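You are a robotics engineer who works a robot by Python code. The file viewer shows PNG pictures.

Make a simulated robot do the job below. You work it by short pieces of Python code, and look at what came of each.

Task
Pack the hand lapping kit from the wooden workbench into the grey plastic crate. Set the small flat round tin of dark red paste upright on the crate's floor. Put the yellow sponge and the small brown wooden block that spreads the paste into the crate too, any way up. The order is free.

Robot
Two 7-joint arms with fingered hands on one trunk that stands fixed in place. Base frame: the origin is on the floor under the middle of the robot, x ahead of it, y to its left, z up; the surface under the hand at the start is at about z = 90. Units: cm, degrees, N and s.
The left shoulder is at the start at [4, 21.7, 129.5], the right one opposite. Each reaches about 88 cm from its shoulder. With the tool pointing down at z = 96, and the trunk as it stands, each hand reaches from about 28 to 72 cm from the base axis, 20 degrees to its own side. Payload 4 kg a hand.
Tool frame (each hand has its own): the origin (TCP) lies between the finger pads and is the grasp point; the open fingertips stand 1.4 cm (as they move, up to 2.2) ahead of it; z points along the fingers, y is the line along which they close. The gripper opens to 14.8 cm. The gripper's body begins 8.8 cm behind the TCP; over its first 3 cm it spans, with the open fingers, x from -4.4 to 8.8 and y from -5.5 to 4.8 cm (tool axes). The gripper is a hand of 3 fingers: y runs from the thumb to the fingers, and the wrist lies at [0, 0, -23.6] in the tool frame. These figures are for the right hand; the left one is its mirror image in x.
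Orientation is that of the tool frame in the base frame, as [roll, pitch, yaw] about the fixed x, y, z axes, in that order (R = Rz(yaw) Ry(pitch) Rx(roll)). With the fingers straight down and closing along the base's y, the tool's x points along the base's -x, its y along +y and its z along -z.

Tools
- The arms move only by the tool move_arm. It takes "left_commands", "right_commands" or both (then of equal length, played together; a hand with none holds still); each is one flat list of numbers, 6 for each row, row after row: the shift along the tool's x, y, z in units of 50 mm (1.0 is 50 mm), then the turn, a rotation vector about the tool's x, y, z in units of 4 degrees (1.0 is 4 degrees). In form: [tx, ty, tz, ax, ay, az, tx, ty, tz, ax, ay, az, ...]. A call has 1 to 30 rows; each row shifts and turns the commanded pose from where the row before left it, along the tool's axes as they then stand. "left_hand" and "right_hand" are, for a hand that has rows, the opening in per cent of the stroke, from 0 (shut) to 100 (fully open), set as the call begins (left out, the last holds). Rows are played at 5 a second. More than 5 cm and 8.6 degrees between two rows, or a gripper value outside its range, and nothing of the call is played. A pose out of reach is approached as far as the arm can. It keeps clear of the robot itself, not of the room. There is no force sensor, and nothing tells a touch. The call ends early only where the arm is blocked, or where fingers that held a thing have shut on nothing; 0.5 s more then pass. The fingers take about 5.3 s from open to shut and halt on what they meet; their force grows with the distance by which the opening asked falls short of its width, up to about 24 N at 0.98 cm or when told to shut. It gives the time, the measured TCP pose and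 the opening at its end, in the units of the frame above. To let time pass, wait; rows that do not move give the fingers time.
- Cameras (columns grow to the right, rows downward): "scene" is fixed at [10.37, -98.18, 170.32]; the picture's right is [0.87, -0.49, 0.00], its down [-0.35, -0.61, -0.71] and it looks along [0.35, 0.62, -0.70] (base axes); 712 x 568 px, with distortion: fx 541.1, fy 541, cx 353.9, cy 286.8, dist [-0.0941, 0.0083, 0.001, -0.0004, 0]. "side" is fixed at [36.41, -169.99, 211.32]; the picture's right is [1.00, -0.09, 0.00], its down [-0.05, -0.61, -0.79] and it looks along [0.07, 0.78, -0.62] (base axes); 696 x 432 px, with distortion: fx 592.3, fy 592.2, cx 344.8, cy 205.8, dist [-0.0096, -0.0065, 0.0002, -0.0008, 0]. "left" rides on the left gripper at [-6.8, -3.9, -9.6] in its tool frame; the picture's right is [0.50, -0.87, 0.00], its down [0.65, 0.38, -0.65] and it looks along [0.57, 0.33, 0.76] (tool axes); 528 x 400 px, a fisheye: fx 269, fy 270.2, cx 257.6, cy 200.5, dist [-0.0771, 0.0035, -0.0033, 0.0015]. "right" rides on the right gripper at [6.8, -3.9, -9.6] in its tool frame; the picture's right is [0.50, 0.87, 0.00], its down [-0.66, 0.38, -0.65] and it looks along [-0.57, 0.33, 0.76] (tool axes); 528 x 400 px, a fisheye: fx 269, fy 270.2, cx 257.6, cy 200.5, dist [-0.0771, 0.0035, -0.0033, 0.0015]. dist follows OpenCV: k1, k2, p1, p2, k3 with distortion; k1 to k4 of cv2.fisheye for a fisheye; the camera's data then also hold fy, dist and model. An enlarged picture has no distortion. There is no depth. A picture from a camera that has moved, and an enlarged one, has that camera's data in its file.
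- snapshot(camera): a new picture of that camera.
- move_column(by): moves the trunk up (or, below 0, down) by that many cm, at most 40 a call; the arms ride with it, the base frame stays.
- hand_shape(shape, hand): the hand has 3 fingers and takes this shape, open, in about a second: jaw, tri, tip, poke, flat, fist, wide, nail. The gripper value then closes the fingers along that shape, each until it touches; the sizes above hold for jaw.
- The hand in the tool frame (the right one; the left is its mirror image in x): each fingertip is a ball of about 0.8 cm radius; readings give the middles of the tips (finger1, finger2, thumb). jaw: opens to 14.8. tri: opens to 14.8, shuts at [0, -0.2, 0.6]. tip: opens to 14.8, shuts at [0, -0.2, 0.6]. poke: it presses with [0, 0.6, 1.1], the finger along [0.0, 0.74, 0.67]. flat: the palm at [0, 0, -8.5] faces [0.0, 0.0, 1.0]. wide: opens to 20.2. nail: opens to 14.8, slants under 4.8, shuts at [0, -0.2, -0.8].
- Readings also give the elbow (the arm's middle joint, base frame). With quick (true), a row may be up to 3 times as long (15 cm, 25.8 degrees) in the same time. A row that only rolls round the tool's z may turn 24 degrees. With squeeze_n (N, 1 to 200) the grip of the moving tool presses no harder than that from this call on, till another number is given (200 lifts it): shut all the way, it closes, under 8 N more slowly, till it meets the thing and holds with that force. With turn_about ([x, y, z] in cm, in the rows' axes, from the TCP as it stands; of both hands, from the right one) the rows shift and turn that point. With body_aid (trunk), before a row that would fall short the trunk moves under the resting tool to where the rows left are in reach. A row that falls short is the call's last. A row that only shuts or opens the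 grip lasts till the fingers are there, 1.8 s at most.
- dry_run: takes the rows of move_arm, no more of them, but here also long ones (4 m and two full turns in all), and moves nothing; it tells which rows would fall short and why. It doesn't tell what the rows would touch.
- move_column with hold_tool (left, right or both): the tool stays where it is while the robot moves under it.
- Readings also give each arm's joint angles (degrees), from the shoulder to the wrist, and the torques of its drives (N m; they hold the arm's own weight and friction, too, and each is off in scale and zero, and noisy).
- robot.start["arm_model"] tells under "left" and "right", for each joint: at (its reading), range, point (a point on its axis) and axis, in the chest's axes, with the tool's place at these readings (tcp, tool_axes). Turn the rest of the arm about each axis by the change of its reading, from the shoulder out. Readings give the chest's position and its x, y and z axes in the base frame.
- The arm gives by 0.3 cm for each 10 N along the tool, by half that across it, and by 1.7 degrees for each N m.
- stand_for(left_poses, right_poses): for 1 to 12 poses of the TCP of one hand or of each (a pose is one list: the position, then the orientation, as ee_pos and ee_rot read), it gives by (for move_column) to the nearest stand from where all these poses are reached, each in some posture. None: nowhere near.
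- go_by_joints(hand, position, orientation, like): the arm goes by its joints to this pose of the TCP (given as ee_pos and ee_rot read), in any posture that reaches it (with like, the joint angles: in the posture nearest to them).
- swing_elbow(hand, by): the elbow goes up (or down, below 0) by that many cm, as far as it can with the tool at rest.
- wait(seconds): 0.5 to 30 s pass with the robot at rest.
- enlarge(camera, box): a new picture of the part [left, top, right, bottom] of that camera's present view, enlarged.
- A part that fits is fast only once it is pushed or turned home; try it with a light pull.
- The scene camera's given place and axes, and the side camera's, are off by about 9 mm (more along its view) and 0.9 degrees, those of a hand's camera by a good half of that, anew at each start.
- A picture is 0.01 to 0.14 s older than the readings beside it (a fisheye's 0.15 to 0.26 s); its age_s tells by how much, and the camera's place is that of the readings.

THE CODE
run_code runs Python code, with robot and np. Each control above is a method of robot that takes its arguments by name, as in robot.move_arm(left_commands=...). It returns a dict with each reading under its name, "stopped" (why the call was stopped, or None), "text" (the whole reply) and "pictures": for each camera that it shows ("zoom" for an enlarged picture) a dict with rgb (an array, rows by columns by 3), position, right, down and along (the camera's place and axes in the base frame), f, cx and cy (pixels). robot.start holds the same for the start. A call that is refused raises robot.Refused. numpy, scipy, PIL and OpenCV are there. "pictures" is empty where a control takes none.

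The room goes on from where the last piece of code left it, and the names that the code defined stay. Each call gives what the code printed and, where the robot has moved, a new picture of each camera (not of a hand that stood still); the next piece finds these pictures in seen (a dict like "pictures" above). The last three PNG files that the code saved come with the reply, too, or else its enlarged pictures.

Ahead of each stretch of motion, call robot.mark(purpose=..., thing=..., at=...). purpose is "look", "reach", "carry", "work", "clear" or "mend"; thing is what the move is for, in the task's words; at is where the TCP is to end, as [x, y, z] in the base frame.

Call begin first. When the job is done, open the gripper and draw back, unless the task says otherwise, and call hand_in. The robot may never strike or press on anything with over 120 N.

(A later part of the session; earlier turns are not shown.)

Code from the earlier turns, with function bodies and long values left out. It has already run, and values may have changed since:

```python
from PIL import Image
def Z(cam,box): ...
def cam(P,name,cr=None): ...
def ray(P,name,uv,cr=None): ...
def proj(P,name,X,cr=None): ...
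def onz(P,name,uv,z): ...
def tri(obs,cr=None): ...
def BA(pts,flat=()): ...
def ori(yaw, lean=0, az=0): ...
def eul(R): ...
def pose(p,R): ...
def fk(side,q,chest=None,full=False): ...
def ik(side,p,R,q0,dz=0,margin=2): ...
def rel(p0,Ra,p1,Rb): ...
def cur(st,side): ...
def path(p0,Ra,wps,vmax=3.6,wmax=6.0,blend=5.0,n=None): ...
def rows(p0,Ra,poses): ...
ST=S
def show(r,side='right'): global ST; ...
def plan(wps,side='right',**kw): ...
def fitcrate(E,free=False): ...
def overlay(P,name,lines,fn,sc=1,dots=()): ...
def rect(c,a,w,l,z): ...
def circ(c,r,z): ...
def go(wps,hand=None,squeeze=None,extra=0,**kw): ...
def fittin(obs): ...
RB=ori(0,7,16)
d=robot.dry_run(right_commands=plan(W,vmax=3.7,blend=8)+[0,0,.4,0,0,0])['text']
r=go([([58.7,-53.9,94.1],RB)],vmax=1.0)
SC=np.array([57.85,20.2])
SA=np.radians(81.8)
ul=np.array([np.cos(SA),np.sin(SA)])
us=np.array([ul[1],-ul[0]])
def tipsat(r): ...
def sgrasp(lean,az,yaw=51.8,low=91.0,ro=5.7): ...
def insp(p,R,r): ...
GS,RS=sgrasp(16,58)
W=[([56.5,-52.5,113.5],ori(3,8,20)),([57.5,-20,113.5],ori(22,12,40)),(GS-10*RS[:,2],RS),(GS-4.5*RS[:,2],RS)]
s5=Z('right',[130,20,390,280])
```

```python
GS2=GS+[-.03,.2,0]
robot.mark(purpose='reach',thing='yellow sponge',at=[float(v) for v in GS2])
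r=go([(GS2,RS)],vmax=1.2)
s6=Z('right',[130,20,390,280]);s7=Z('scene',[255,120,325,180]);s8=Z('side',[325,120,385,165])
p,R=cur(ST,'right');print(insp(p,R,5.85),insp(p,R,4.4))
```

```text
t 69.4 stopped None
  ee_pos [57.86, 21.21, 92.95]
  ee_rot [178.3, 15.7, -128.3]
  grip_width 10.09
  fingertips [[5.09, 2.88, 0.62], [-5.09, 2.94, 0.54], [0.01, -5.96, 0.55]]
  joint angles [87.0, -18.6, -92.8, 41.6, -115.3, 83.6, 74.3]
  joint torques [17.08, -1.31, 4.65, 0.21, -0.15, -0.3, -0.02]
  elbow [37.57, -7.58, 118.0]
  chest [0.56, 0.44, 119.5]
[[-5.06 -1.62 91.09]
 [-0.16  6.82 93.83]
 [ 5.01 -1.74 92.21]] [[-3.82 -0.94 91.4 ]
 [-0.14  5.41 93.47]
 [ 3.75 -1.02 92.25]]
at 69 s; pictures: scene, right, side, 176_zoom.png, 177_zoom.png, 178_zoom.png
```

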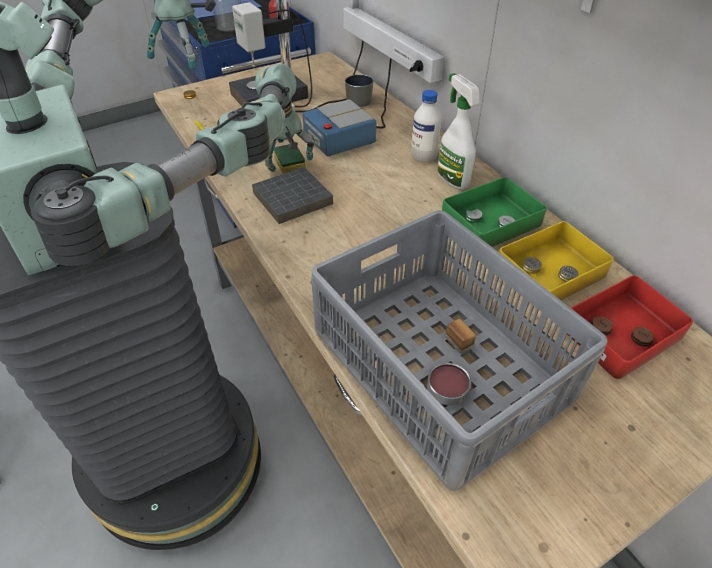

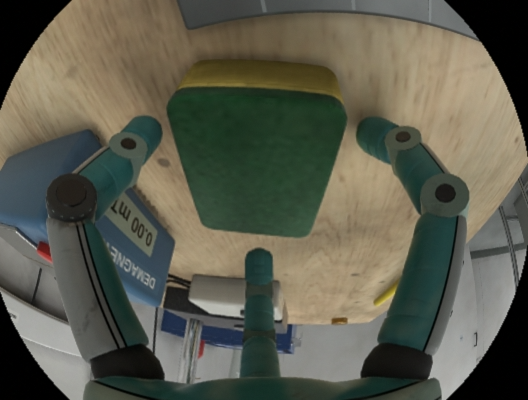

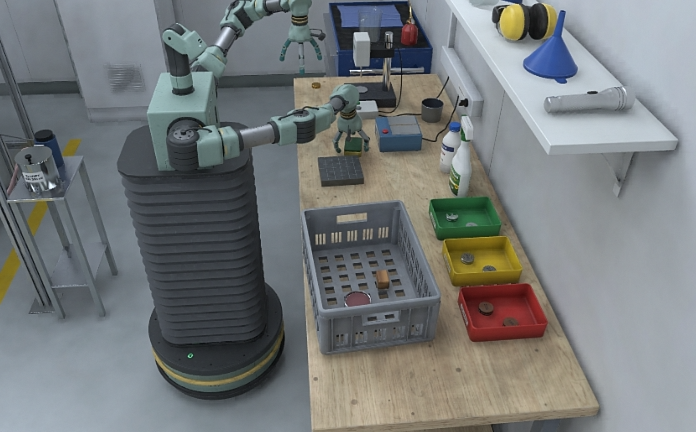

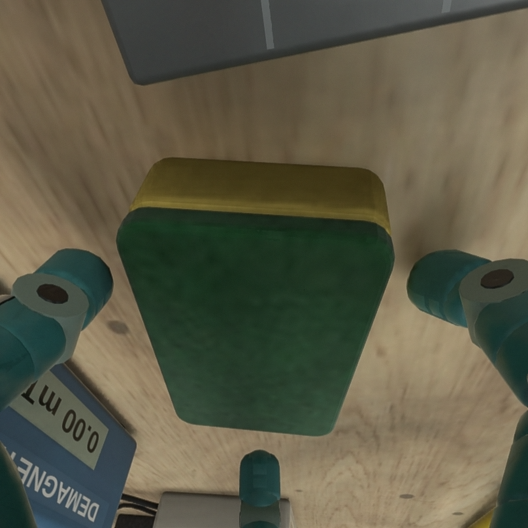

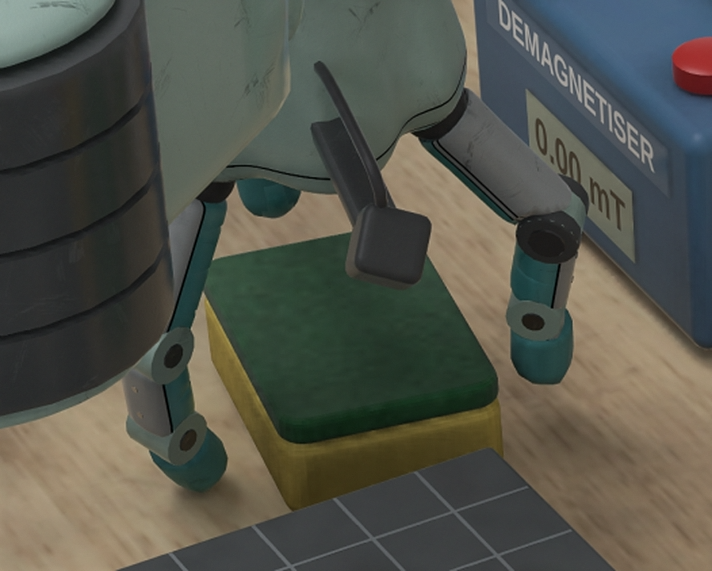

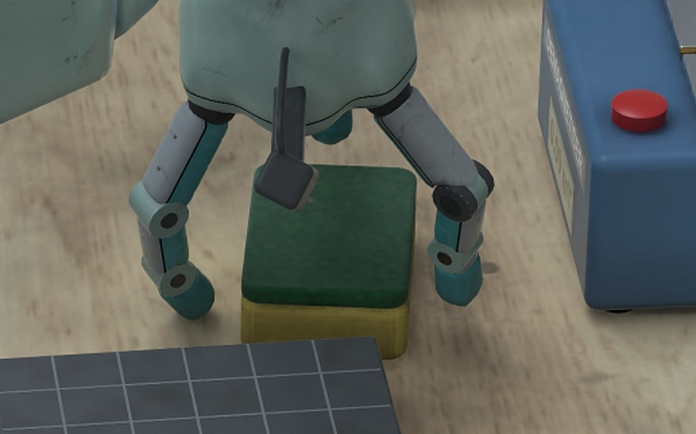

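```python
show(robot.move_arm(right_commands=[0.]*6,right_hand=40,squeeze_n=10))
s9=Z('right',[130,20,390,280]);s10=Z('scene',[255,120,325,180]);s11=Z('side',[325,120,385,165])
```

```text
t 71.5 stopped None
  ee_pos [57.85, 21.21, 92.97]
  ee_rot [178.3, 15.7, -128.2]
  grip_width 5.33
  fingertips [[2.95, 1.62, 0.59], [-2.8, 1.62, 0.57], [0.0, -3.45, 0.61]]
  joint angles [87.0, -18.6, -92.8, 41.7, -115.3, 83.6, 74.3]
  joint torques [17.47, -0.18, 4.75, 0.44, -0.01, -0.14, -0.06]
  elbow [37.57, -7.58, 118.0]
  chest [0.54, 0.43, 119.5]
at 72 s; pictures: scene, right, side, 181_zoom.png, 182_zoom.png, 183_zoom.png
```

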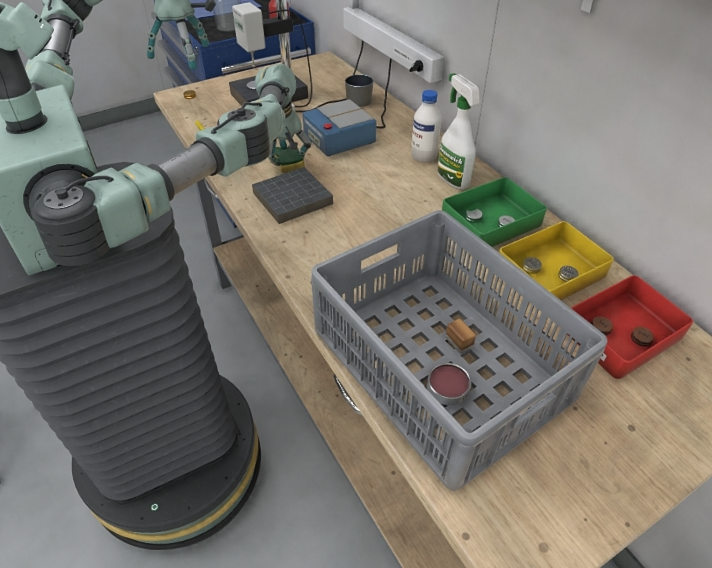

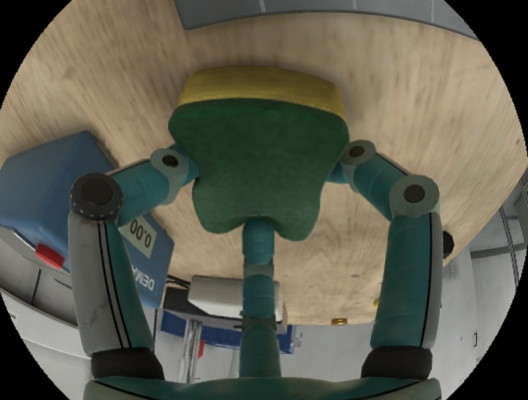

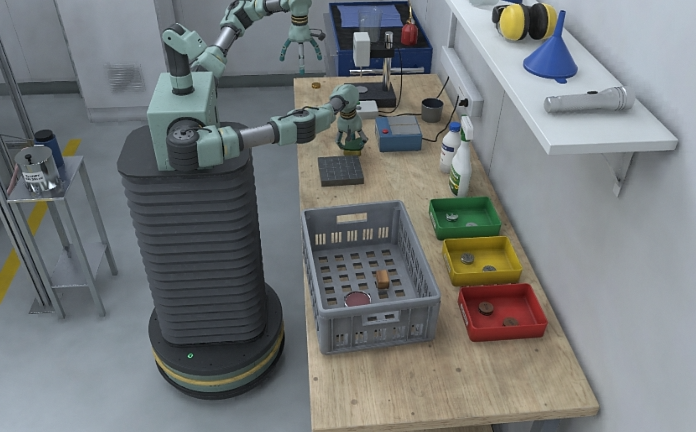

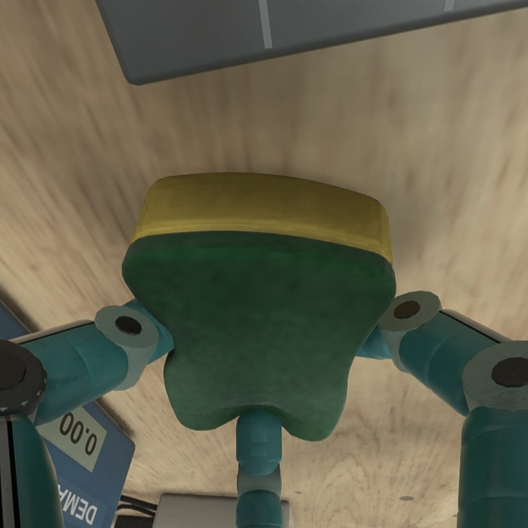

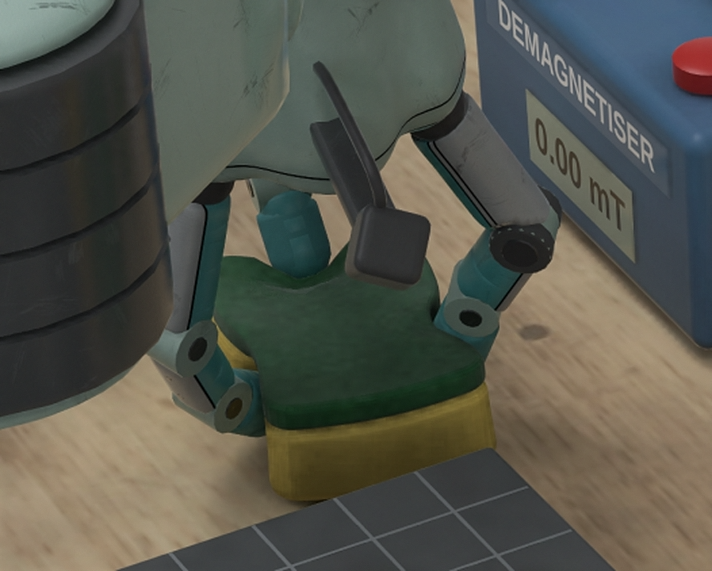

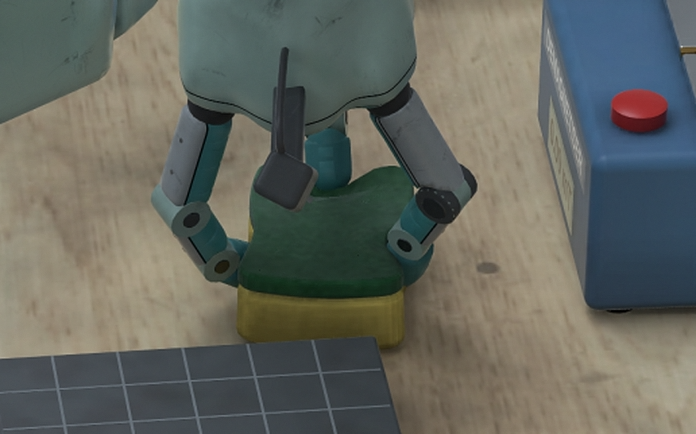

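```python
robot.mark(purpose='carry',thing='yellow sponge',at=[50.5,-45.5,94.3])
p,R=cur(ST,'right')
go([(p-9*RS[:,2],RS)],vmax=2.2)
s12=Z('right',[130,20,390,280]);s13=Z('scene',[245,95,345,185]);s14=Z('side',[315,100,395,165])
```

```text
t 73.8 stopped None
  ee_pos [56.42, 19.07, 101.61]
  ee_rot [178.3, 15.7, -128.2]
  grip_width 5.84
  fingertips [[3.26, 1.96, 0.61], [-3.25, 1.85, 0.65], [0.0, -3.74, 0.65]]
  joint angles [96.4, -12.1, -90.7, 54.7, -113.1, 90.6, 78.2]
  joint torques [18.23, 1.53, 6.07, -0.06, -0.18, -0.28, 0.02]
  elbow [39.0, -11.24, 123.25]
  chest [0.56, 0.42, 119.5]
at 74 s; pictures: scene, right, side, 187_zoom.png, 188_zoom.png, 189_zoom.png
```

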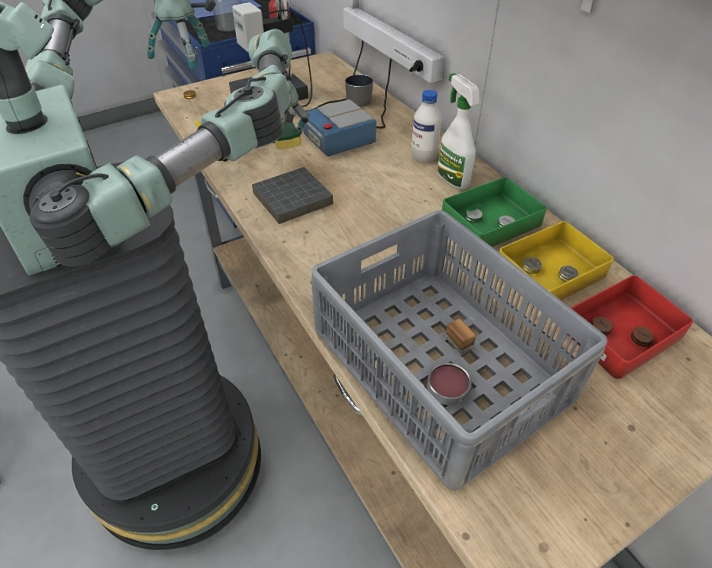

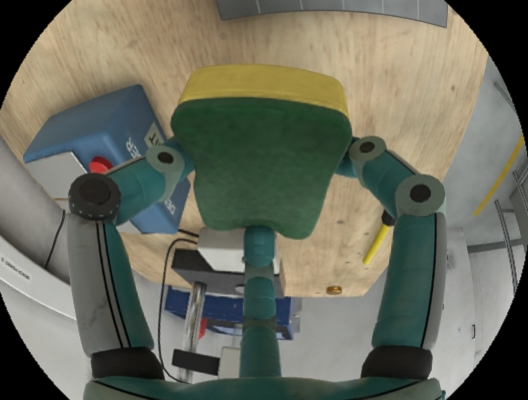

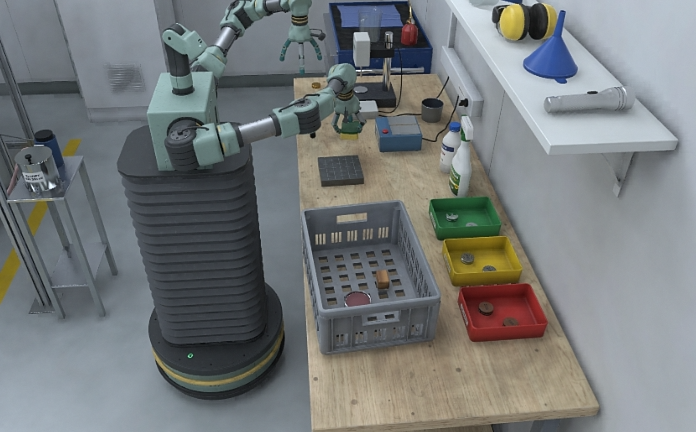

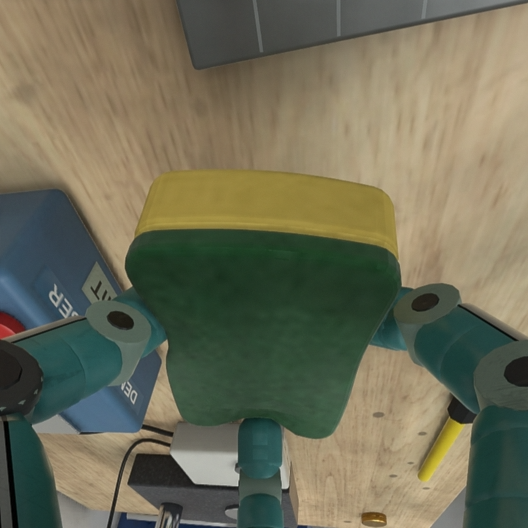

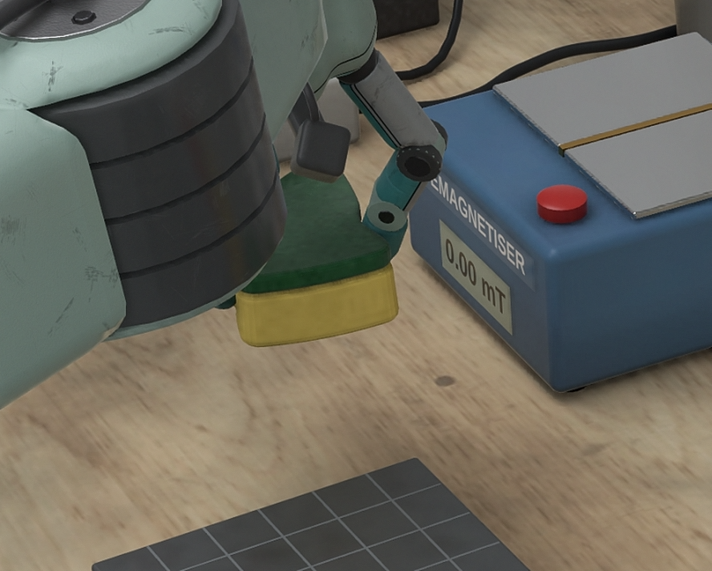

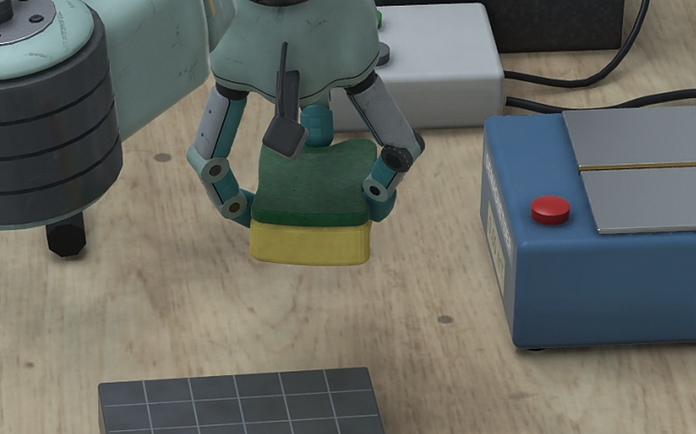

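```python
RP=ori(62,16,68)
W=[([54,-14,114.5],ori(56,16,62)),([50.3,-47.5,114.5],RP),([50.3,-45.5,97],RP)]
d=robot.dry_run(right_commands=plan(W,vmax=3.5,blend=7)+[0,0,.6,0,0,0])['text'];print(d)
q=np.array(ST['right_joint angles']);p0,Ra=cur(ST,'right')
for i,(p,R) in enumerate(path(p0,Ra,W,vmax=3.5,blend=7)):
    if i>12: print(p,end=' ')
if 'every row' in d:
    go(W,vmax=3.5,blend=7)
    k9=Z('scene',[330,230,510,400]);k10=Z('side',[280,190,440,320])
```

```text
every row is in reach
right fingertips at the last pose, as now bent (base frame): [[47.3, -46.4, 92.1], [50.5, -40.9, 93.9], [53.9, -46.3, 92.9]]
[ 53.1  -22.12 114.5 ] [ 52.72 -25.61 114.5 ] [ 52.33 -29.1  114.5 ] [ 51.95 -32.59 114.5 ] [ 51.56 -36.09 114.5 ] [ 51.18 -39.58 114.5 ] [ 50.81 -42.81 114.27] [ 50.55 -45.11 113.2 ] [ 50.38 -46.43 111.25] [ 50.3  -46.78 108.43] [ 50.3  -46.41 104.98] [ 50.3  -46.01 101.49] [ 50.3  -45.73  98.99] [ 50.3  -45.56  97.5 ] [ 50.3 -45.5  97. ] t 80.5 stopped None
  ee_pos [50.25, -45.51, 96.43]
  ee_rot [178.2, 16.2, -118.5]
  grip_width 5.84
  fingertips [[3.26, 1.96, 0.61], [-3.25, 1.85, 0.65], [0.0, -3.74, 0.65]]
  joint angles [96.1, 69.6, -99.1, 82.6, -101.6, 92.6, 11.6]
  joint torques [11.3, -2.05, 7.37, -0.37, 0.14, -0.1, 0.01]
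  elbow [19.83, -54.77, 120.73]
  chest [0.45, -0.1, 119.28]
at 81 s; pictures: scene, right, side, 194_zoom.png, 195_zoom.png
```

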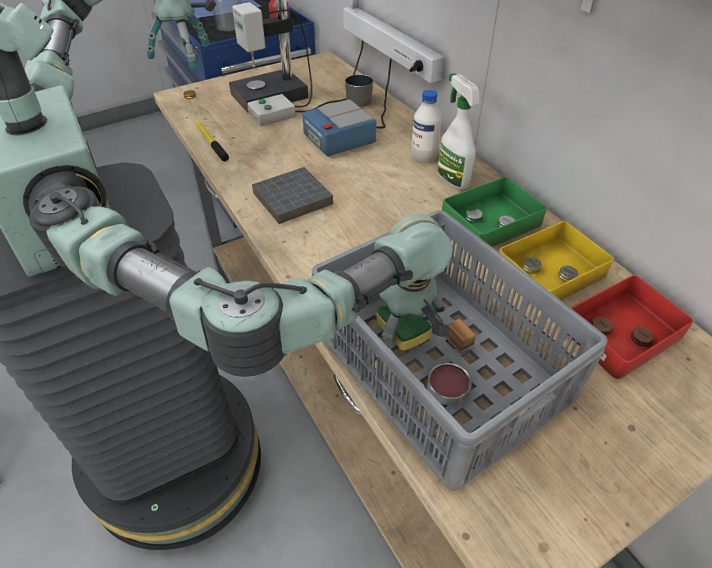

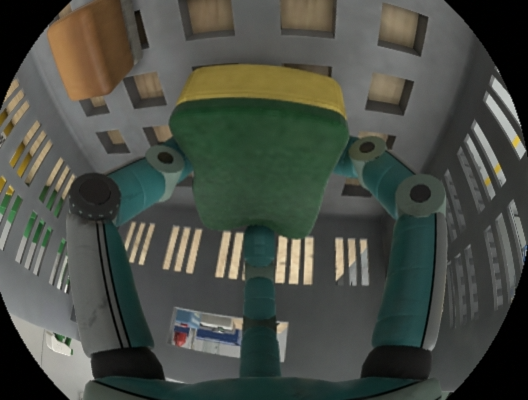

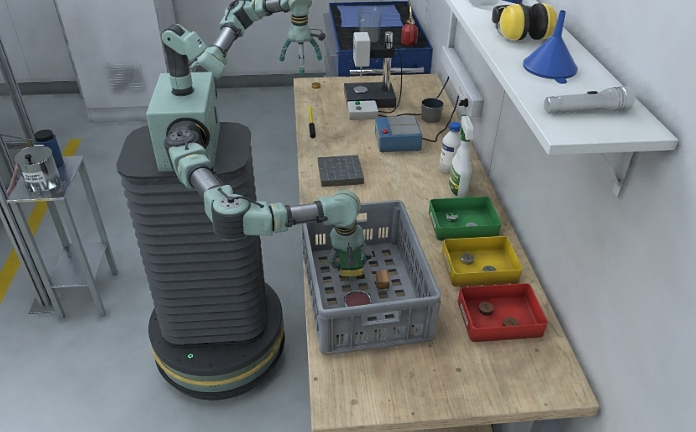

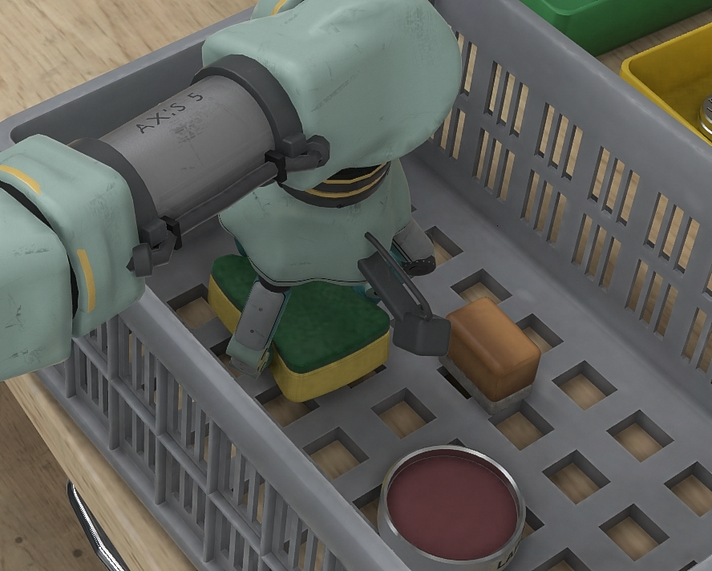

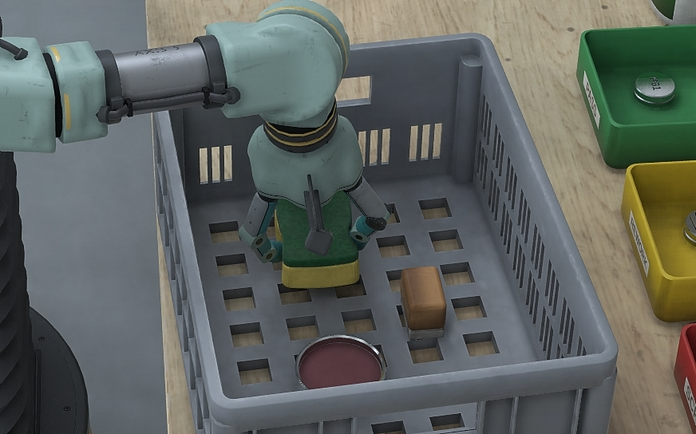

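```python
r=go([([50.3,-45.5,94.2],RP)],vmax=1.0)
if r:
    robot.mark(purpose='clear',thing='yellow sponge',at=[49.5,-48,118])
    show(robot.move_arm(right_commands=[0.]*6,right_hand=66))
    if ST['right_grip_width']>8.8:
        go([([49.8,-46.5,101],RP),([49.5,-48,118],ori(55,8,68))],vmax=2.8,blend=4)
    f1=Z('scene',[330,230,510,410]);f2=Z('side',[280,190,440,320]);f3=Z('right',[130,0,390,200])
```

```text
t 82.3 stopped None
  ee_pos [50.3, -45.46, 94.31]
  ee_rot [178.2, 16.2, -118.1]
  grip_width 5.84
  fingertips [[3.26, 1.96, 0.61], [-3.25, 1.85, 0.65], [0.0, -3.74, 0.65]]
  joint angles [93.0, 69.0, -98.9, 81.9, -100.6, 89.4, 11.7]
  joint torques [11.98, -1.17, 6.88, -0.3, 0.16, 0.06, -0.09]
  elbow [19.74, -54.27, 119.72]
  chest [0.44, -0.09, 119.28]
t 83.4 stopped None
  ee_pos [50.32, -45.37, 94.19]
  ee_rot [178.2, 16.1, -118.0]
  grip_width 9.74
  fingertips [[4.89, 2.78, 0.59], [-4.95, 2.86, 0.66], [0.03, -5.76, 0.65]]
  joint angles [93.0, 69.1, -98.9, 82.0, -100.6, 89.3, 11.7]
  joint torques [11.88, -1.42, 7.02, 0.05, 0.12, -0.04, -0.03]
  elbow [19.74, -54.27, 119.72]
  chest [0.45, -0.09, 119.28]
t 86.2 stopped None
  ee_pos [49.34, -48.01, 118.09]
  ee_rot [178.4, 7.9, -125.2]
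  grip_width 9.81
  fingertips [[4.89, 2.78, 0.59], [-4.9, 2.89, 0.58], [0.03, -5.76, 0.65]]
  joint angles [128.5, 58.5, -110.7, 67.2, -118.4, 132.5, -4.4]
  joint torques [12.5, -9.05, 5.96, -1.28, -0.03, 0.12, -0.06]
  elbow [21.4, -51.01, 131.69]
  chest [0.43, 0.04, 119.29]
at 86 s; pictures: scene, right, side, 202_zoom.png, 203_zoom.png, 204_zoom.png
```

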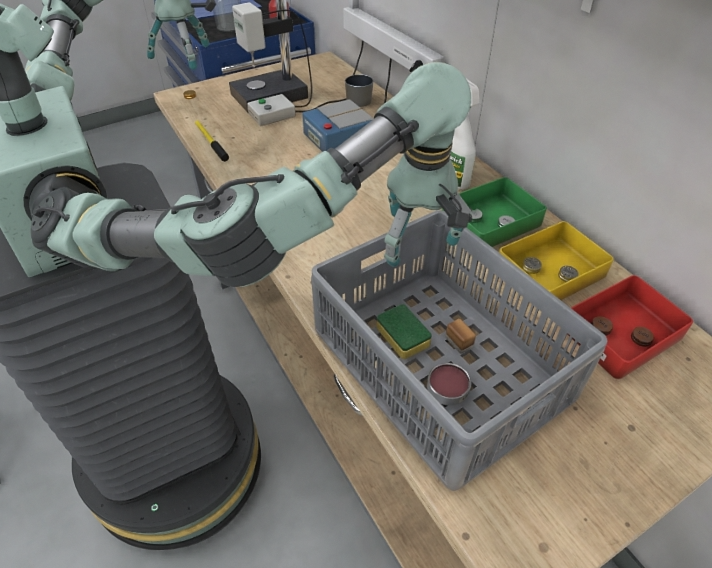

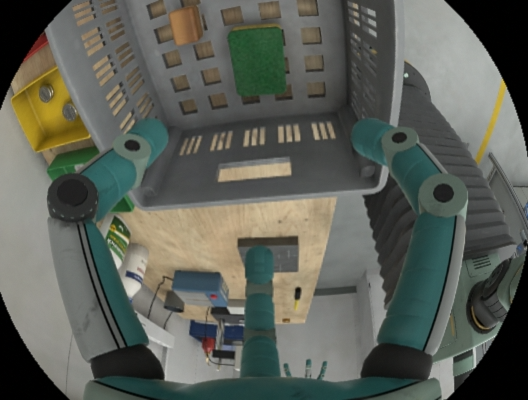

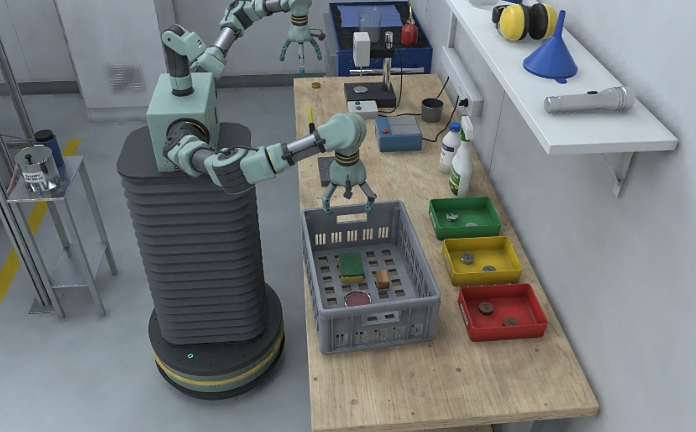

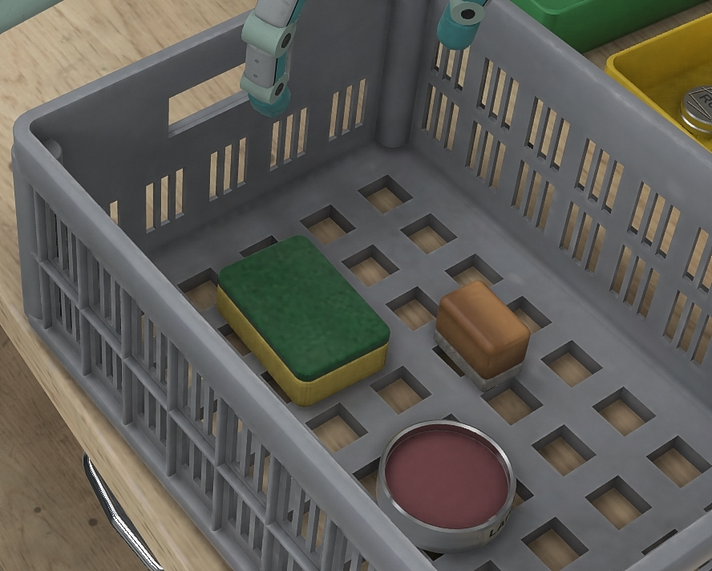

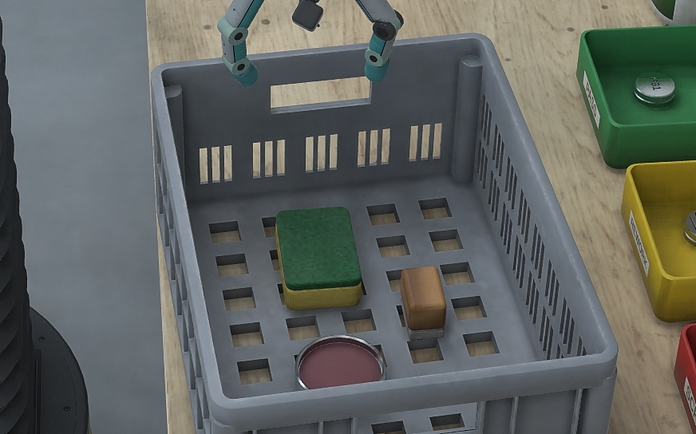

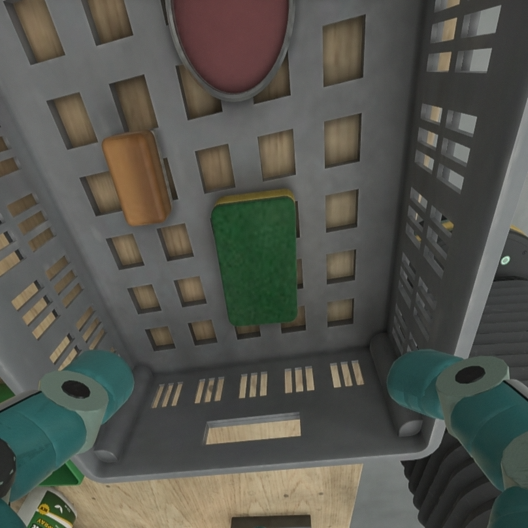

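Request:
hand_in()

```text
Handed in.
```

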